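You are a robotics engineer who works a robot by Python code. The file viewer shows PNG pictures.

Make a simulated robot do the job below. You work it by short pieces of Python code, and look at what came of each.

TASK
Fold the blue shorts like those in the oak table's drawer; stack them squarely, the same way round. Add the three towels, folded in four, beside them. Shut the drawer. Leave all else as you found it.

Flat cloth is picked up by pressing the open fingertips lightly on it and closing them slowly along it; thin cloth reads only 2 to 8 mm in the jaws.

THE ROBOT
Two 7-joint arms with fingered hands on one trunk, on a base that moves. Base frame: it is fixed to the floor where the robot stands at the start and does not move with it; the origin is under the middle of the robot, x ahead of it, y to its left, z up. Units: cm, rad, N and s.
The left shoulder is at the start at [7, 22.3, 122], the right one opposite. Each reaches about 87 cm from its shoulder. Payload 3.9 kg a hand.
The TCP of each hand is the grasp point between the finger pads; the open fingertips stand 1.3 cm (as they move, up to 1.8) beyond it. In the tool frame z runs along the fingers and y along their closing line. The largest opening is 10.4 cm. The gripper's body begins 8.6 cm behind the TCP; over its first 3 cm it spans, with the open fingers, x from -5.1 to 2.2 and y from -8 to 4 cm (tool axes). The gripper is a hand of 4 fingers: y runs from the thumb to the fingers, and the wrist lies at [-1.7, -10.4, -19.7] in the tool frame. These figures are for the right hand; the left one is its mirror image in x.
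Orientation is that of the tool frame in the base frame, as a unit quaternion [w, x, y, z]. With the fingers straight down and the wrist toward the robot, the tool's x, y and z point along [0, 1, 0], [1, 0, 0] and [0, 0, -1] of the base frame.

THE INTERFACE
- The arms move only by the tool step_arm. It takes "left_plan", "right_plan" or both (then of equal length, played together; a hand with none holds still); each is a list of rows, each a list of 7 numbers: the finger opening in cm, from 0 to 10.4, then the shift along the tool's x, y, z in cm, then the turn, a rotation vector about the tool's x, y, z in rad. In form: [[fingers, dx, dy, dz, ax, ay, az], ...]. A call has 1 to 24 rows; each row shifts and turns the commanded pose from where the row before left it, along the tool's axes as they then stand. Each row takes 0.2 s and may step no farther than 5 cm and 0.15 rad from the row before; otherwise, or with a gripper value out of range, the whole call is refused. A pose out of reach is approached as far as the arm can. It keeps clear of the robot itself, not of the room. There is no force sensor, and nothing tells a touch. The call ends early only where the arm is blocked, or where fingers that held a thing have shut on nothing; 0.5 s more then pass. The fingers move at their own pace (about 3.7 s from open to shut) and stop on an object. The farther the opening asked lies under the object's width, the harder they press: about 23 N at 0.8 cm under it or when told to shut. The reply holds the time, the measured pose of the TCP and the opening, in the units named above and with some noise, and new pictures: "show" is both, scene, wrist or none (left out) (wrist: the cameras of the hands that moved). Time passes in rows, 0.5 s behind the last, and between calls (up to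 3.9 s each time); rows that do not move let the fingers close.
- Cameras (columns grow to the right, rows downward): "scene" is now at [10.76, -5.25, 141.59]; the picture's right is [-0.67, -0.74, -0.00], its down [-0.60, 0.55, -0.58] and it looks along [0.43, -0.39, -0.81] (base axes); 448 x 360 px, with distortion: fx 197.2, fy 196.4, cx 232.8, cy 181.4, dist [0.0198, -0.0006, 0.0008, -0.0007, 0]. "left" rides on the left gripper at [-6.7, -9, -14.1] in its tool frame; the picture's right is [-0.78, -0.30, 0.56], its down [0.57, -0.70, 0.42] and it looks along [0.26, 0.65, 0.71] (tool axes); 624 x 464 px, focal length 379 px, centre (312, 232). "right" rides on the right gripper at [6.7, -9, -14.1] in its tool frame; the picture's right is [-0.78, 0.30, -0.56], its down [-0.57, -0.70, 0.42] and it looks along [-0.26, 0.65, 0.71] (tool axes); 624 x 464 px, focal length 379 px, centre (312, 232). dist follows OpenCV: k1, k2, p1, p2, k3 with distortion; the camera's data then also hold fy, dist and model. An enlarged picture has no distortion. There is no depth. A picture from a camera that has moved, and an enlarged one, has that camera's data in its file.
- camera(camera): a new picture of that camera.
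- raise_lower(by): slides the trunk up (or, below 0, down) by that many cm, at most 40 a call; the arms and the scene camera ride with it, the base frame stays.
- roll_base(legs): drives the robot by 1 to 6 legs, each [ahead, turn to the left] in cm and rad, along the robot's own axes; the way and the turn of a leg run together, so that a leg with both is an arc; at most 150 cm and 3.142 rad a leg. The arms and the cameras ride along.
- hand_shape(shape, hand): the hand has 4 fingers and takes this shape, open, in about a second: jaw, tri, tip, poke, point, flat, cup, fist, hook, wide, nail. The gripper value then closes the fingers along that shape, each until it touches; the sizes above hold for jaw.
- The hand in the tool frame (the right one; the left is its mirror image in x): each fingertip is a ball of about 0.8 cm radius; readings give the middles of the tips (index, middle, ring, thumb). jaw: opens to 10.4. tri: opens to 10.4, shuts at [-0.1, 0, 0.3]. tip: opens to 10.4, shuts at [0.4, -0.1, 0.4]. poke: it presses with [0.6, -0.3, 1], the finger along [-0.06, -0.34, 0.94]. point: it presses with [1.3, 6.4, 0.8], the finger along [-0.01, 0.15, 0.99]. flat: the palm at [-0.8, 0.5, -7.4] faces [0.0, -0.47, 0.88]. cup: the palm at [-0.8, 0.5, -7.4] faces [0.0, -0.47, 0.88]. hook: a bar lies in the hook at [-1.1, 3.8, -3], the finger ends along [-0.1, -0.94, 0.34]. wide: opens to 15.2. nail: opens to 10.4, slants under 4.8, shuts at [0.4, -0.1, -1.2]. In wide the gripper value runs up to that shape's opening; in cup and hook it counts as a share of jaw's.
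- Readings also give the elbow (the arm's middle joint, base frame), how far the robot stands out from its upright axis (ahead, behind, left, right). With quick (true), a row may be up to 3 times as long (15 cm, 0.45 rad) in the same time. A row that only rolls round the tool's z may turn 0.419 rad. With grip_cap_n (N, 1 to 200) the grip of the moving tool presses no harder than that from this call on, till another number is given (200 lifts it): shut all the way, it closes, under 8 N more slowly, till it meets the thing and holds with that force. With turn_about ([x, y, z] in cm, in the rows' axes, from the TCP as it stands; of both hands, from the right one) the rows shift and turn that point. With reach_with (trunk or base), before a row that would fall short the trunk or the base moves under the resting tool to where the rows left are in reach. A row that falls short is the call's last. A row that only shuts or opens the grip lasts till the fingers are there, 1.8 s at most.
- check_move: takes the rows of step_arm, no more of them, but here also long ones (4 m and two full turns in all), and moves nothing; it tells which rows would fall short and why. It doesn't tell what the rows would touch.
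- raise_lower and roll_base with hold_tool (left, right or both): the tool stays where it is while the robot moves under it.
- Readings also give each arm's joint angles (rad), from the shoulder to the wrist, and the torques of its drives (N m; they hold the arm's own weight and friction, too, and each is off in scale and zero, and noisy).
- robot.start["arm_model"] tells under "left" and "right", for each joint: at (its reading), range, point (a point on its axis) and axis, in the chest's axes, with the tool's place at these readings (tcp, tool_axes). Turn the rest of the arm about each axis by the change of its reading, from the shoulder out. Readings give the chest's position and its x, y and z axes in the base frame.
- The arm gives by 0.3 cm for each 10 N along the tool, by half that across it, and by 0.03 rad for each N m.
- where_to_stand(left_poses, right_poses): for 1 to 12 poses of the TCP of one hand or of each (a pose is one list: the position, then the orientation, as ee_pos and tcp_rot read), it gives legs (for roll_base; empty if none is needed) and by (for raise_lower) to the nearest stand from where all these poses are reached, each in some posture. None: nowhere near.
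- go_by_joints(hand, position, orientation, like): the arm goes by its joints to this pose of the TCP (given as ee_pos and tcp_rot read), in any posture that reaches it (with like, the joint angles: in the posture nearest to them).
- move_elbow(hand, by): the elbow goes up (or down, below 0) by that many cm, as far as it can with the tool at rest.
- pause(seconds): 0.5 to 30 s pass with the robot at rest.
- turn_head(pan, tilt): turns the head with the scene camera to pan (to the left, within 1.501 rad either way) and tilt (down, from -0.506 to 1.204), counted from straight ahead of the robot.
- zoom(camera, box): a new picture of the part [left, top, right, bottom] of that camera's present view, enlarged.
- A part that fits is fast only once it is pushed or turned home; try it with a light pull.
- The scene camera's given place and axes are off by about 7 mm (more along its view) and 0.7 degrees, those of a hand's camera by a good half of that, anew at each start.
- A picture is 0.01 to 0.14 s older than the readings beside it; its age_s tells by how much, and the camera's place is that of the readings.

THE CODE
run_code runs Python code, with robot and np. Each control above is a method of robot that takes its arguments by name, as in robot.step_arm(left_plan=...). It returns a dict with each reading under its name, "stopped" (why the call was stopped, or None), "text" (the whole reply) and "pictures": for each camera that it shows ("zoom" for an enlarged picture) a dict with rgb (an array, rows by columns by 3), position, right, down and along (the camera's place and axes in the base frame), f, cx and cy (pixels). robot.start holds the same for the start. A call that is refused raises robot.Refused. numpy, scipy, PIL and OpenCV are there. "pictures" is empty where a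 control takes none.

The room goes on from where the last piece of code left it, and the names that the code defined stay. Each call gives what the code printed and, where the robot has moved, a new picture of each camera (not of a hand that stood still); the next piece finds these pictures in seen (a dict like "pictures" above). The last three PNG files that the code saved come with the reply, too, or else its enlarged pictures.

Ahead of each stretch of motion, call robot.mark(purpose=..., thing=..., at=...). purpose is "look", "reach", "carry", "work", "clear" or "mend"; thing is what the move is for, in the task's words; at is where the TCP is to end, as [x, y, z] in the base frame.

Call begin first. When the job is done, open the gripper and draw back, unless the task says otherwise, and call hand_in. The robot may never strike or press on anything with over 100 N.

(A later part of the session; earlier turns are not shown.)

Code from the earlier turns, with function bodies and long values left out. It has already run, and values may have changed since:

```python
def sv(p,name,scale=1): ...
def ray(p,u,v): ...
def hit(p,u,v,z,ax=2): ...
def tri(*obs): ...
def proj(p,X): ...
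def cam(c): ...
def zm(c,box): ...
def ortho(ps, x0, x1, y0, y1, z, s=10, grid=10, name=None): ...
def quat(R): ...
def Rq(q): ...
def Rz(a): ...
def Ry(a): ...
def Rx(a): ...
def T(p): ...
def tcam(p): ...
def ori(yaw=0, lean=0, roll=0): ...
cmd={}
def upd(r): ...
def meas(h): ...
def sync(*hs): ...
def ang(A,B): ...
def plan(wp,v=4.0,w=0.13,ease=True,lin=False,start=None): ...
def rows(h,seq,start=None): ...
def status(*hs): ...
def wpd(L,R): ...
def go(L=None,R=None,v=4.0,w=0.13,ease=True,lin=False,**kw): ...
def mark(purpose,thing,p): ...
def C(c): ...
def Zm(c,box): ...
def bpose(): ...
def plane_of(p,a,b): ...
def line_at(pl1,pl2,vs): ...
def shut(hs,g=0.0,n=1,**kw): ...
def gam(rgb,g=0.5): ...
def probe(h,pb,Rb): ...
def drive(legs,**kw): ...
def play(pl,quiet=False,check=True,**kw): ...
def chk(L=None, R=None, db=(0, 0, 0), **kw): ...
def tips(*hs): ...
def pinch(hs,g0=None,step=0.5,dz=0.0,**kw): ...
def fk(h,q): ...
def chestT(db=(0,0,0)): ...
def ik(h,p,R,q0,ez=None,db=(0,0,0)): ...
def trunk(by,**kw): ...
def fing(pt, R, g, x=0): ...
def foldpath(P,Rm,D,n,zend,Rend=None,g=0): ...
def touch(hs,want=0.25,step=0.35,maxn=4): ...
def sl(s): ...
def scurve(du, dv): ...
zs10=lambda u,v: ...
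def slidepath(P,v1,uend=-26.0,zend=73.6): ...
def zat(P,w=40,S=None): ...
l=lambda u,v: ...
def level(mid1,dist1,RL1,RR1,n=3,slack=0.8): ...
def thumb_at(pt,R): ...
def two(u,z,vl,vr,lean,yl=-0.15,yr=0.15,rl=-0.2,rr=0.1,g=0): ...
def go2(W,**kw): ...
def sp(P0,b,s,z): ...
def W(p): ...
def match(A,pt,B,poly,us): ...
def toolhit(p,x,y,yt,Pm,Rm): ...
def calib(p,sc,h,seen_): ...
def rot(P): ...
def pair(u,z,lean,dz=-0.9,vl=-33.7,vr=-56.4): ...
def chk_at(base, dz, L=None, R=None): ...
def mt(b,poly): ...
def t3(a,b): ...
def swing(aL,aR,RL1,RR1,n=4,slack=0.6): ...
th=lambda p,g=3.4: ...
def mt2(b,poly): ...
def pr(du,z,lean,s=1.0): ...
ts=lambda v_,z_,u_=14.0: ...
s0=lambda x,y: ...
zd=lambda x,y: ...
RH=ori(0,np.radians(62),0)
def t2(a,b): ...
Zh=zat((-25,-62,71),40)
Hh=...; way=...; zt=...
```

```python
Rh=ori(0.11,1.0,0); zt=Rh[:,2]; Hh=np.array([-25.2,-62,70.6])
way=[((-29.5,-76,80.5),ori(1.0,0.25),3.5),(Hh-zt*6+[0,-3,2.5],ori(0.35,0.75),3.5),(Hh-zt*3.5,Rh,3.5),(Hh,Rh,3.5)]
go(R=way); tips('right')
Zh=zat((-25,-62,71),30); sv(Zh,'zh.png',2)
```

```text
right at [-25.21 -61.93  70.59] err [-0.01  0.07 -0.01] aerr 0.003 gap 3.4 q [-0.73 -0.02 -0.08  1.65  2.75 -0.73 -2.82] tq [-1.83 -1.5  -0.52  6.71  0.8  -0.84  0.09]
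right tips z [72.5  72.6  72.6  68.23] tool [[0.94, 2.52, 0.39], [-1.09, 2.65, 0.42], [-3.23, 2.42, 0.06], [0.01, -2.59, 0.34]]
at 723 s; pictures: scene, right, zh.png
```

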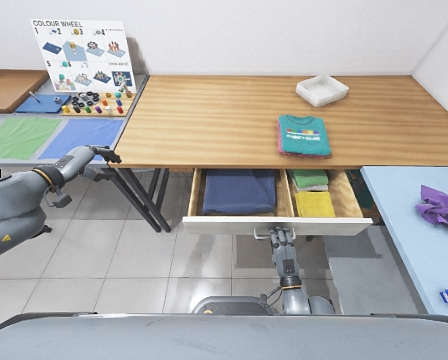

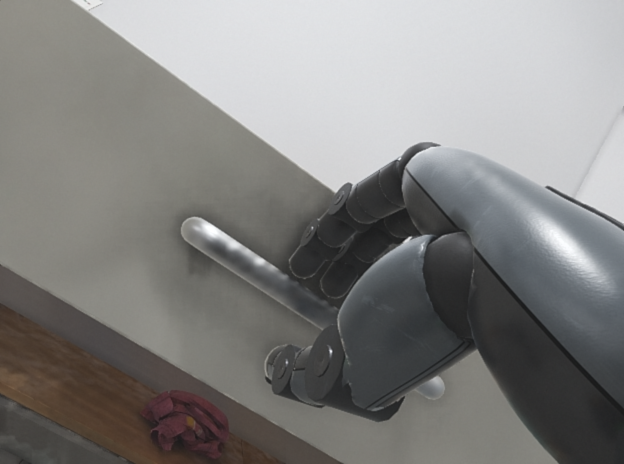

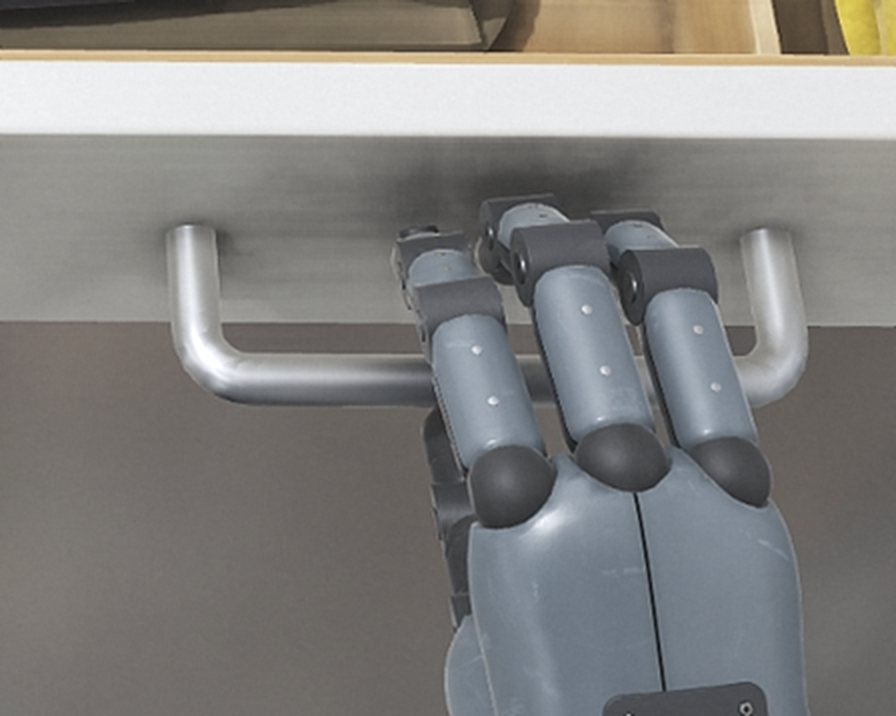

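```python
Zr=Zm('right',[120,360,260,464]); sv(Zr,'zr.png',1)
shut('right',n=2,grip_cap_n=25)
mark('work','drawer',(-1,-62,70.6))
go(R=[(Hh+[21,0,0],Rh,0)],v=2.2)
Zh=zat((-2,-62,73),40); sv(Zh,'zh.png',2)
```

```text
right at [-25.05 -62.    70.39] err [ 0.15 -0.   -0.21] aerr 0.002 gap 0.0 q [-0.73 -0.02 -0.07  1.65  2.75 -0.73 -2.81] tq [-1.49 -1.3  -0.1   7.12  1.18 -1.72  0.13]
right at [ -4.49 -62.12  69.99] err [-0.29 -0.12 -0.61] aerr 0.006 gap 0.0 q [-0.12 -0.03  0.06  1.26  2.73 -0.53 -2.79] tq [14.77 -2.65 -0.67 12.95  2.15 -2.66  0.21]
at 727 s; pictures: scene, right, zr.png, zh.png
```

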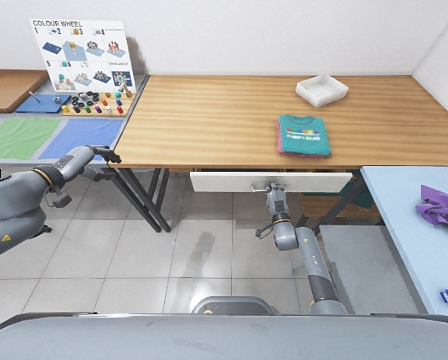

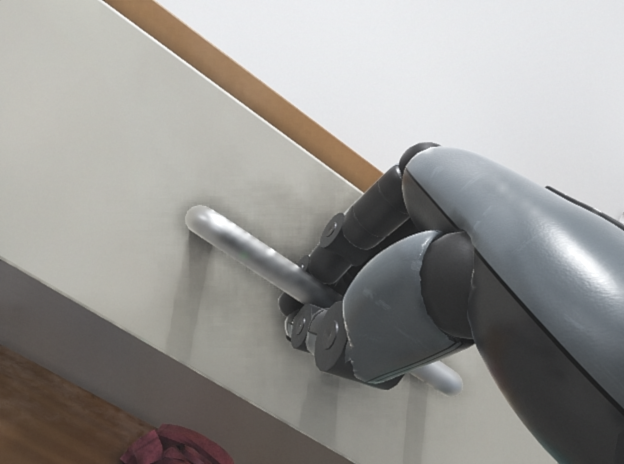

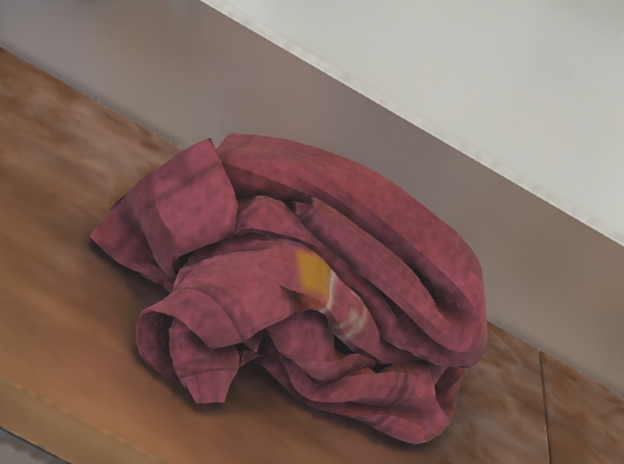

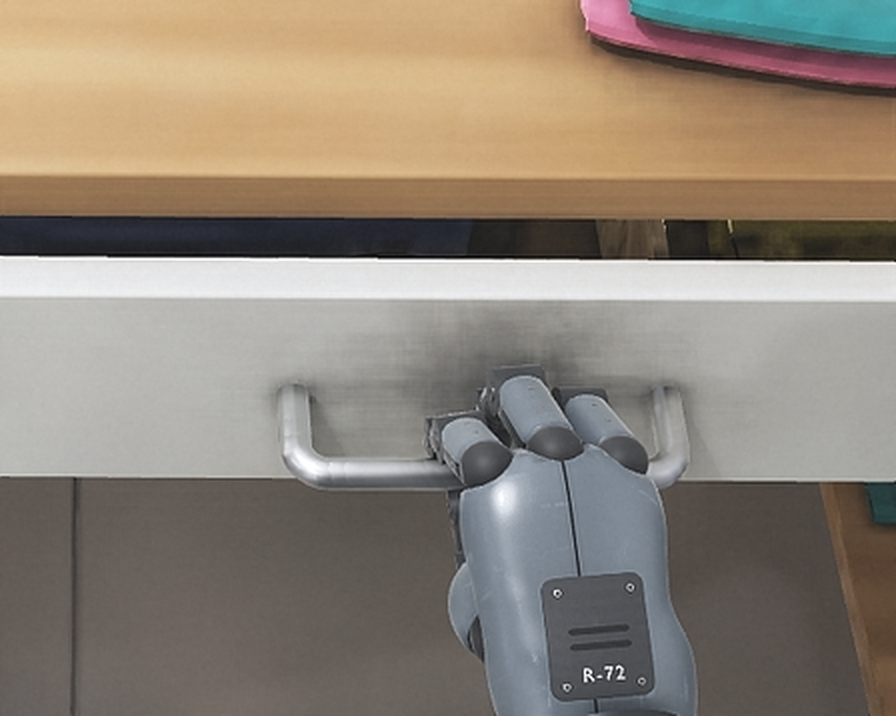

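```python
face=hit(Zh,450/2,298/2,77); edge=hit(Zh,450/2,177/2,80.05); low=hit(Zh,450/2,218/2,edge[0],0); print(face.round(1),edge.round(1),low.round(1))
p=cmd['right'][0].copy(); p[2]=70.1
gap=0.7-face[0]; print(gap)
go(R=[(p+[gap-0.3,0,0],Rh,0)],v=1.2)
Zh=zat((-2,-62,73),40); sv(Zh,'zh.png',2)
print(hit(Zh,450/2,298/2,77))
```

```text
[ -1.8 -61.1  77. ] [  1.2 -61.   80. ] [  1.2 -61.3  77.8]
2.540393679425091
right at [ -2.21 -62.13  69.77] err [-0.25 -0.13 -0.33] aerr 0.006 gap 0.0 q [-0.03 -0.03  0.08  1.16  2.76 -0.55 -2.82] tq [13.57 -2.73 -0.26 10.38  1.49 -1.77  0.15]
[ -1.81 -61.13  77.  ]
at 728 s; pictures: scene, right, zh.png
```

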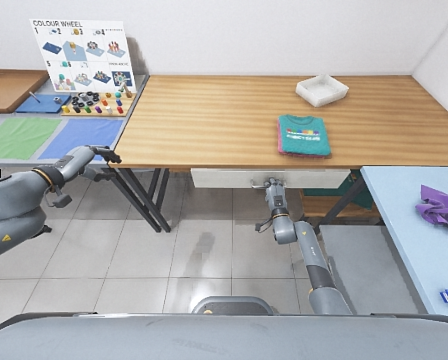

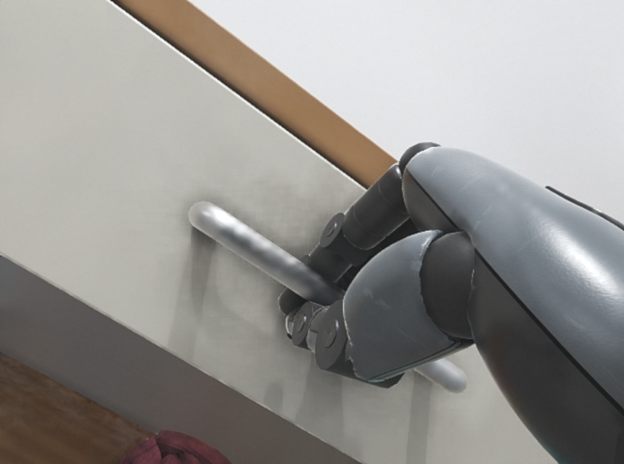

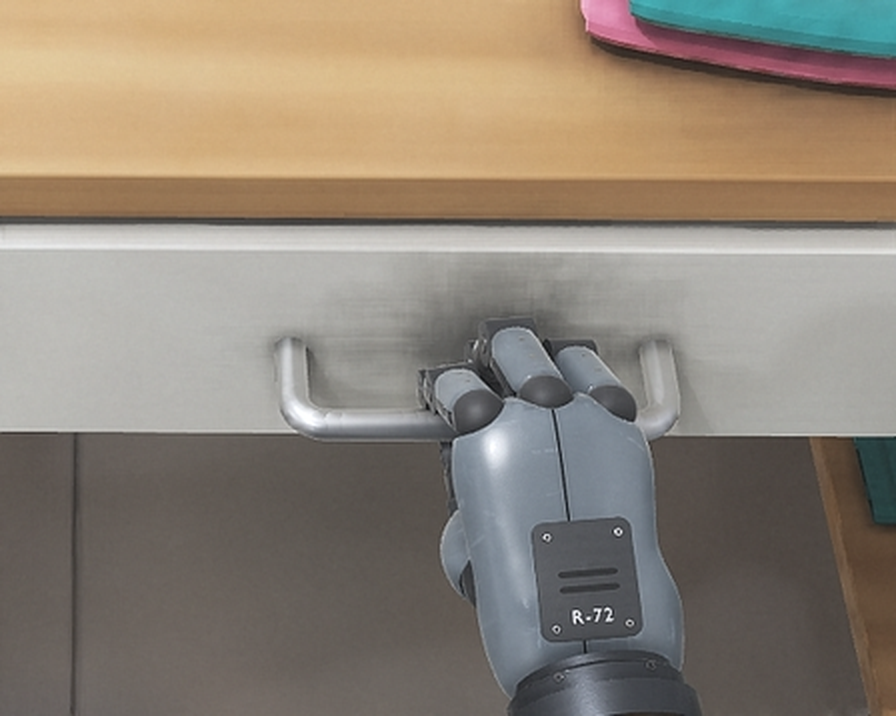

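```python
print(hit(Zh,450/2,251/2,77).round(2))
for i in range(4):
    p=cmd['right'][0].copy(); m0=meas('right')[0][0]; st=0.8 if i==0 else 0.4
    p[0]+=st; p[2]=69.95
    play({'right':[(p,Rh,0)]})
    e=meas('right')[0][0]-p[0]
    if e<-0.48: break
Zh=zat((-2,-62,73),40); sv(Zh,'zh.png',2)
```

```text
[  0.33 -61.34  77.  ]
right at [ -1.44 -62.09  69.64] err [-0.29 -0.09 -0.31] aerr 0.006 gap 0.0 q [ 0.   -0.03  0.1   1.12  2.75 -0.56 -2.82] tq [14.51 -2.62 -0.45 10.75  1.45 -1.72  0.1 ]
right at [ -1.1  -62.1   69.64] err [-0.34 -0.1  -0.31] aerr 0.007 gap 0.0 q [ 0.01 -0.04  0.11  1.1   2.74 -0.56 -2.82] tq [14.27 -2.65 -0.71 10.19  1.49 -1.66  0.17]
right at [ -0.66 -62.08  69.64] err [-0.3  -0.08 -0.31] aerr 0.005 gap 0.0 q [ 0.03 -0.04  0.12  1.09  2.74 -0.56 -2.82] tq [14.68 -2.26 -0.67 10.85  1.53 -1.73  0.17]
right at [ -0.56 -62.09  69.67] err [-0.6  -0.09 -0.28] aerr 0.008 gap 0.0 q [ 0.04 -0.04  0.12  1.08  2.73 -0.57 -2.82] tq [16.7  -2.65 -0.49 11.15  1.72 -1.65  0.13]
at 730 s; pictures: scene, right, zh.png
```

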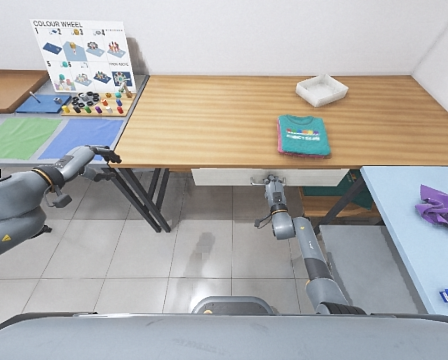

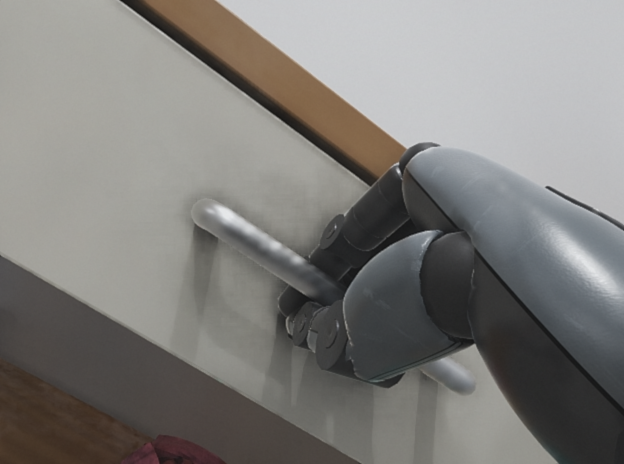

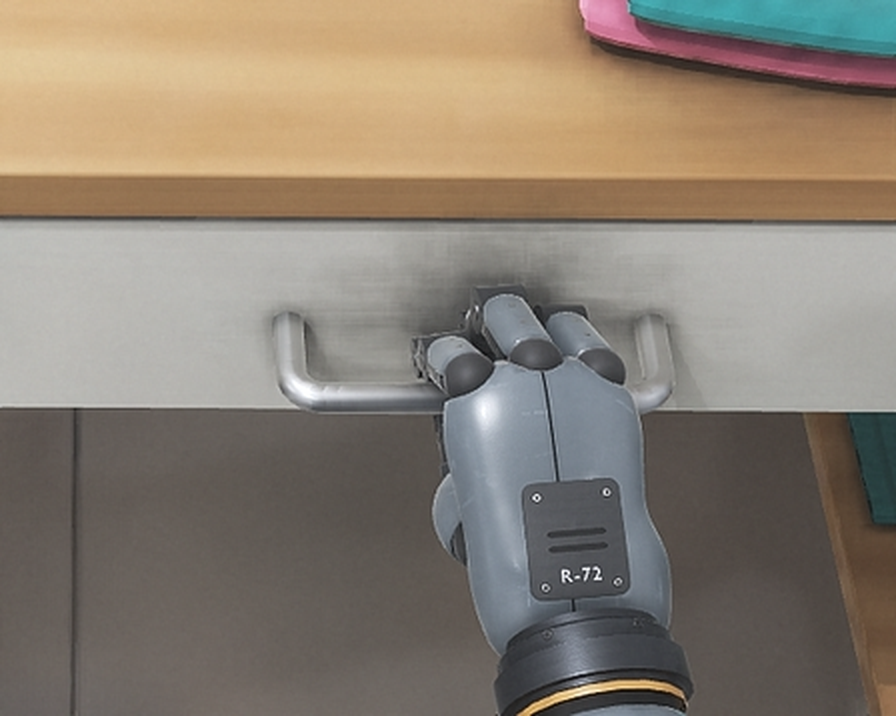

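```python
mark('clear','drawer',(-16,-63,79))
p=np.array([-0.5,-62,69.85])
play({'right':[(p,Rh,0),(p,Rh,2.0),(p+[-0.4,0,0.2],Rh,3.0),(p+[-0.8,0,0.5],Rh,3.6),(p+[-0.8,0,0.5],Rh,3.6)]}); tips('right')
Zh=zat((-2,-62,73),40); sv(Zh,'zh.png',2)
```

```text
right at [ -1.95 -62.01  70.09] err [-0.65 -0.01 -0.26] aerr 0.006 gap 4.08 q [-0.02 -0.04  0.09  1.16  2.73 -0.54 -2.81] tq [17.47 -1.61  0.51 11.6   1.77 -1.54  0.05]
right tips z [72.35 72.29 72.54 67.67] tool [[0.88, 2.96, 0.42], [-1.04, 2.83, 0.32], [-3.18, 2.93, 0.01], [0.02, -2.68, 0.3]]
at 732 s; pictures: scene, right, zh.png
```

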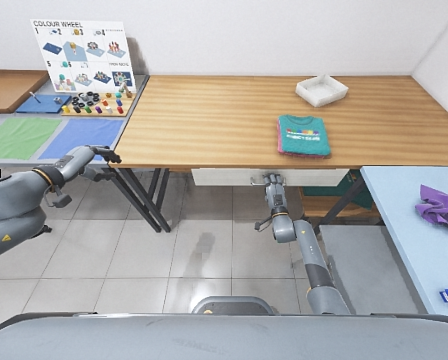

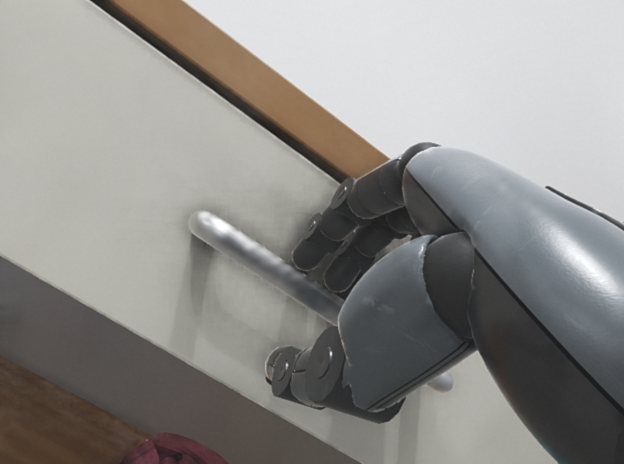

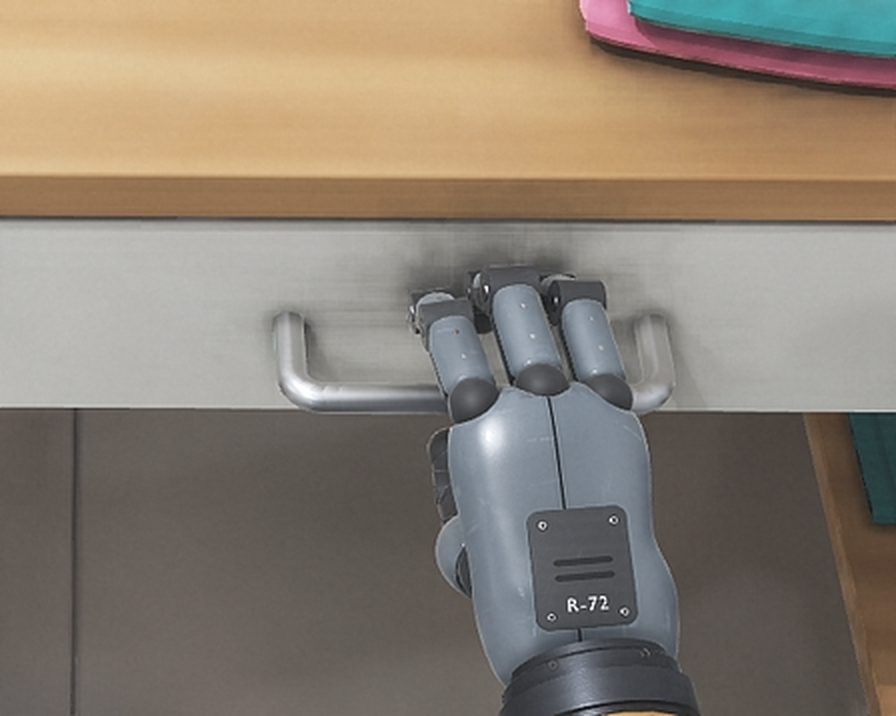

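```python
p=np.array([-2.0,-62,70.3]); zt=Rh[:,2]
wy=[(p-zt*1.5,Rh,3.6),(p-zt*6,Rh,4.5),((-15,-64,79),ori(0.15,0.95),7)]
chk(R=wy)
go(R=wy,v=3.0)
Zh=zat((-2,-62,73),40); sv(Zh,'zh.png',2); S2=C('scene'); sv(S2,'s2.png',2); Zl=Zm('left',[400,200,624,400]); sv(Zl,'zl.png',1.5)
```

```text
6 rows; ['every row is in reach']
right at [-15.11 -64.    78.97] err [-0.11 -0.   -0.03] aerr 0.003 gap 7.1 q [-0.58  0.11 -0.1   1.98  2.46 -0.25 -2.39] tq [ 2.53 -0.9   0.83  7.83  0.9  -0.78  0.01]
at 734 s; pictures: scene, right, zh.png, s2.png, zl.png
```

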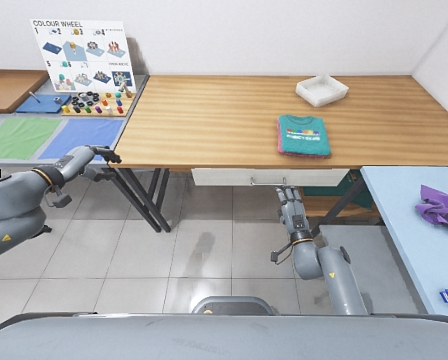

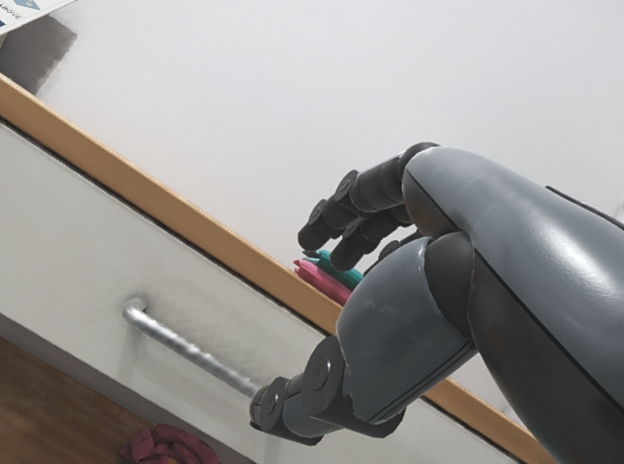

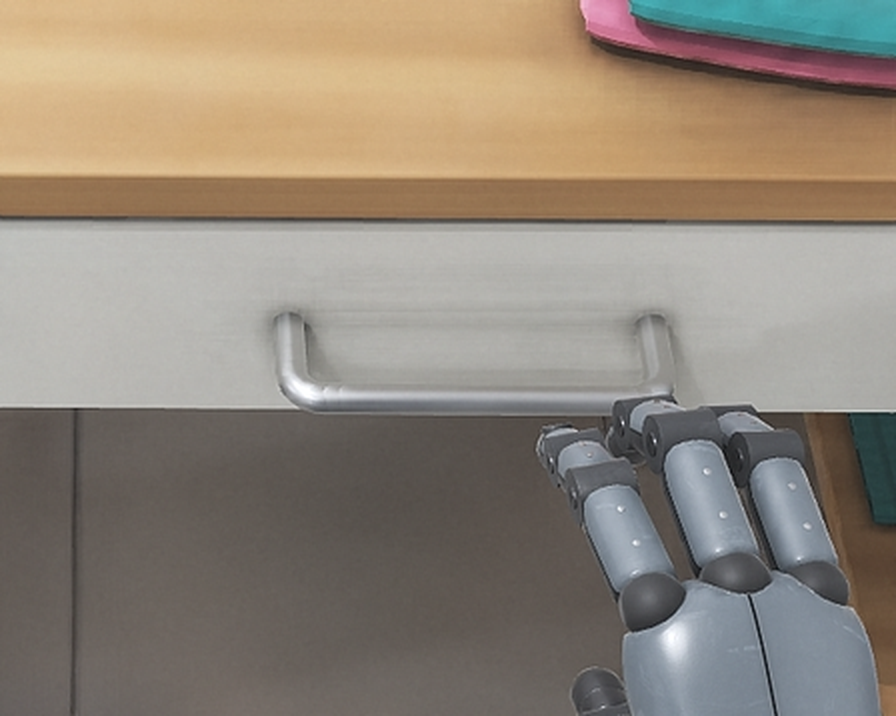

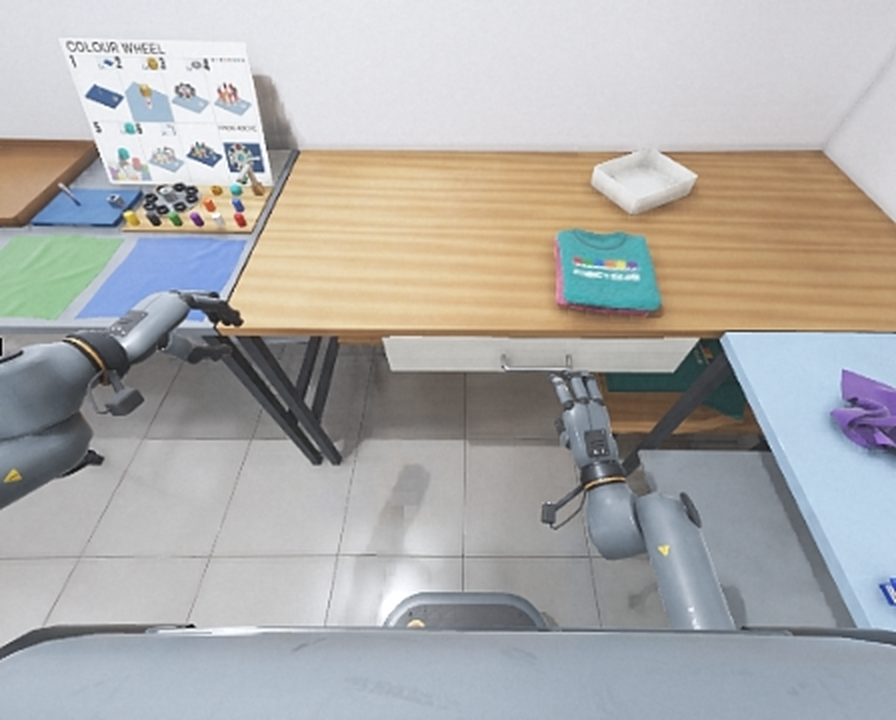

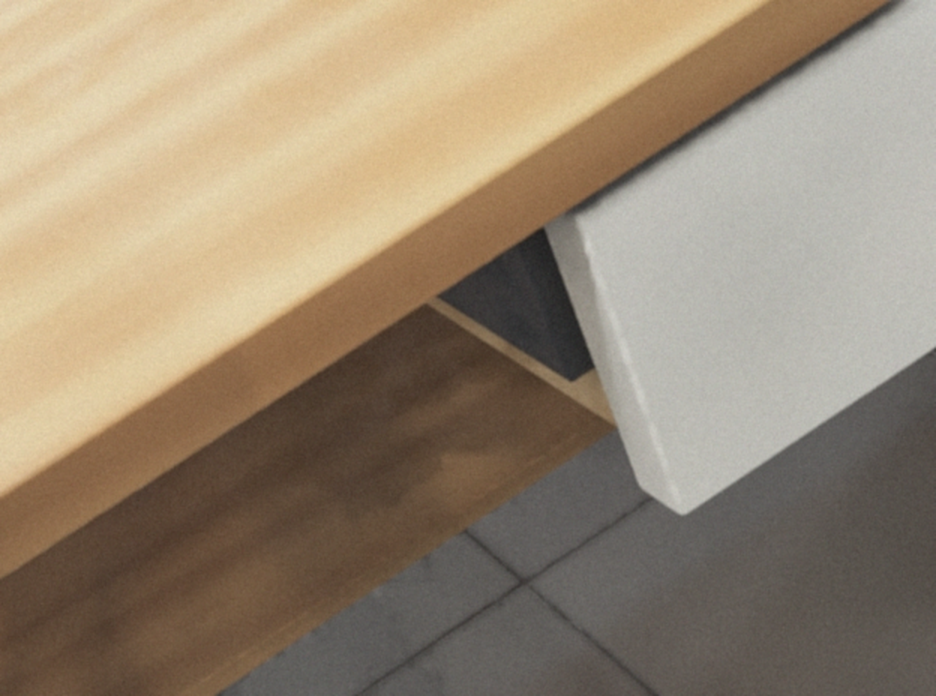

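Request:
hand_in()

```text
Handed in.
```

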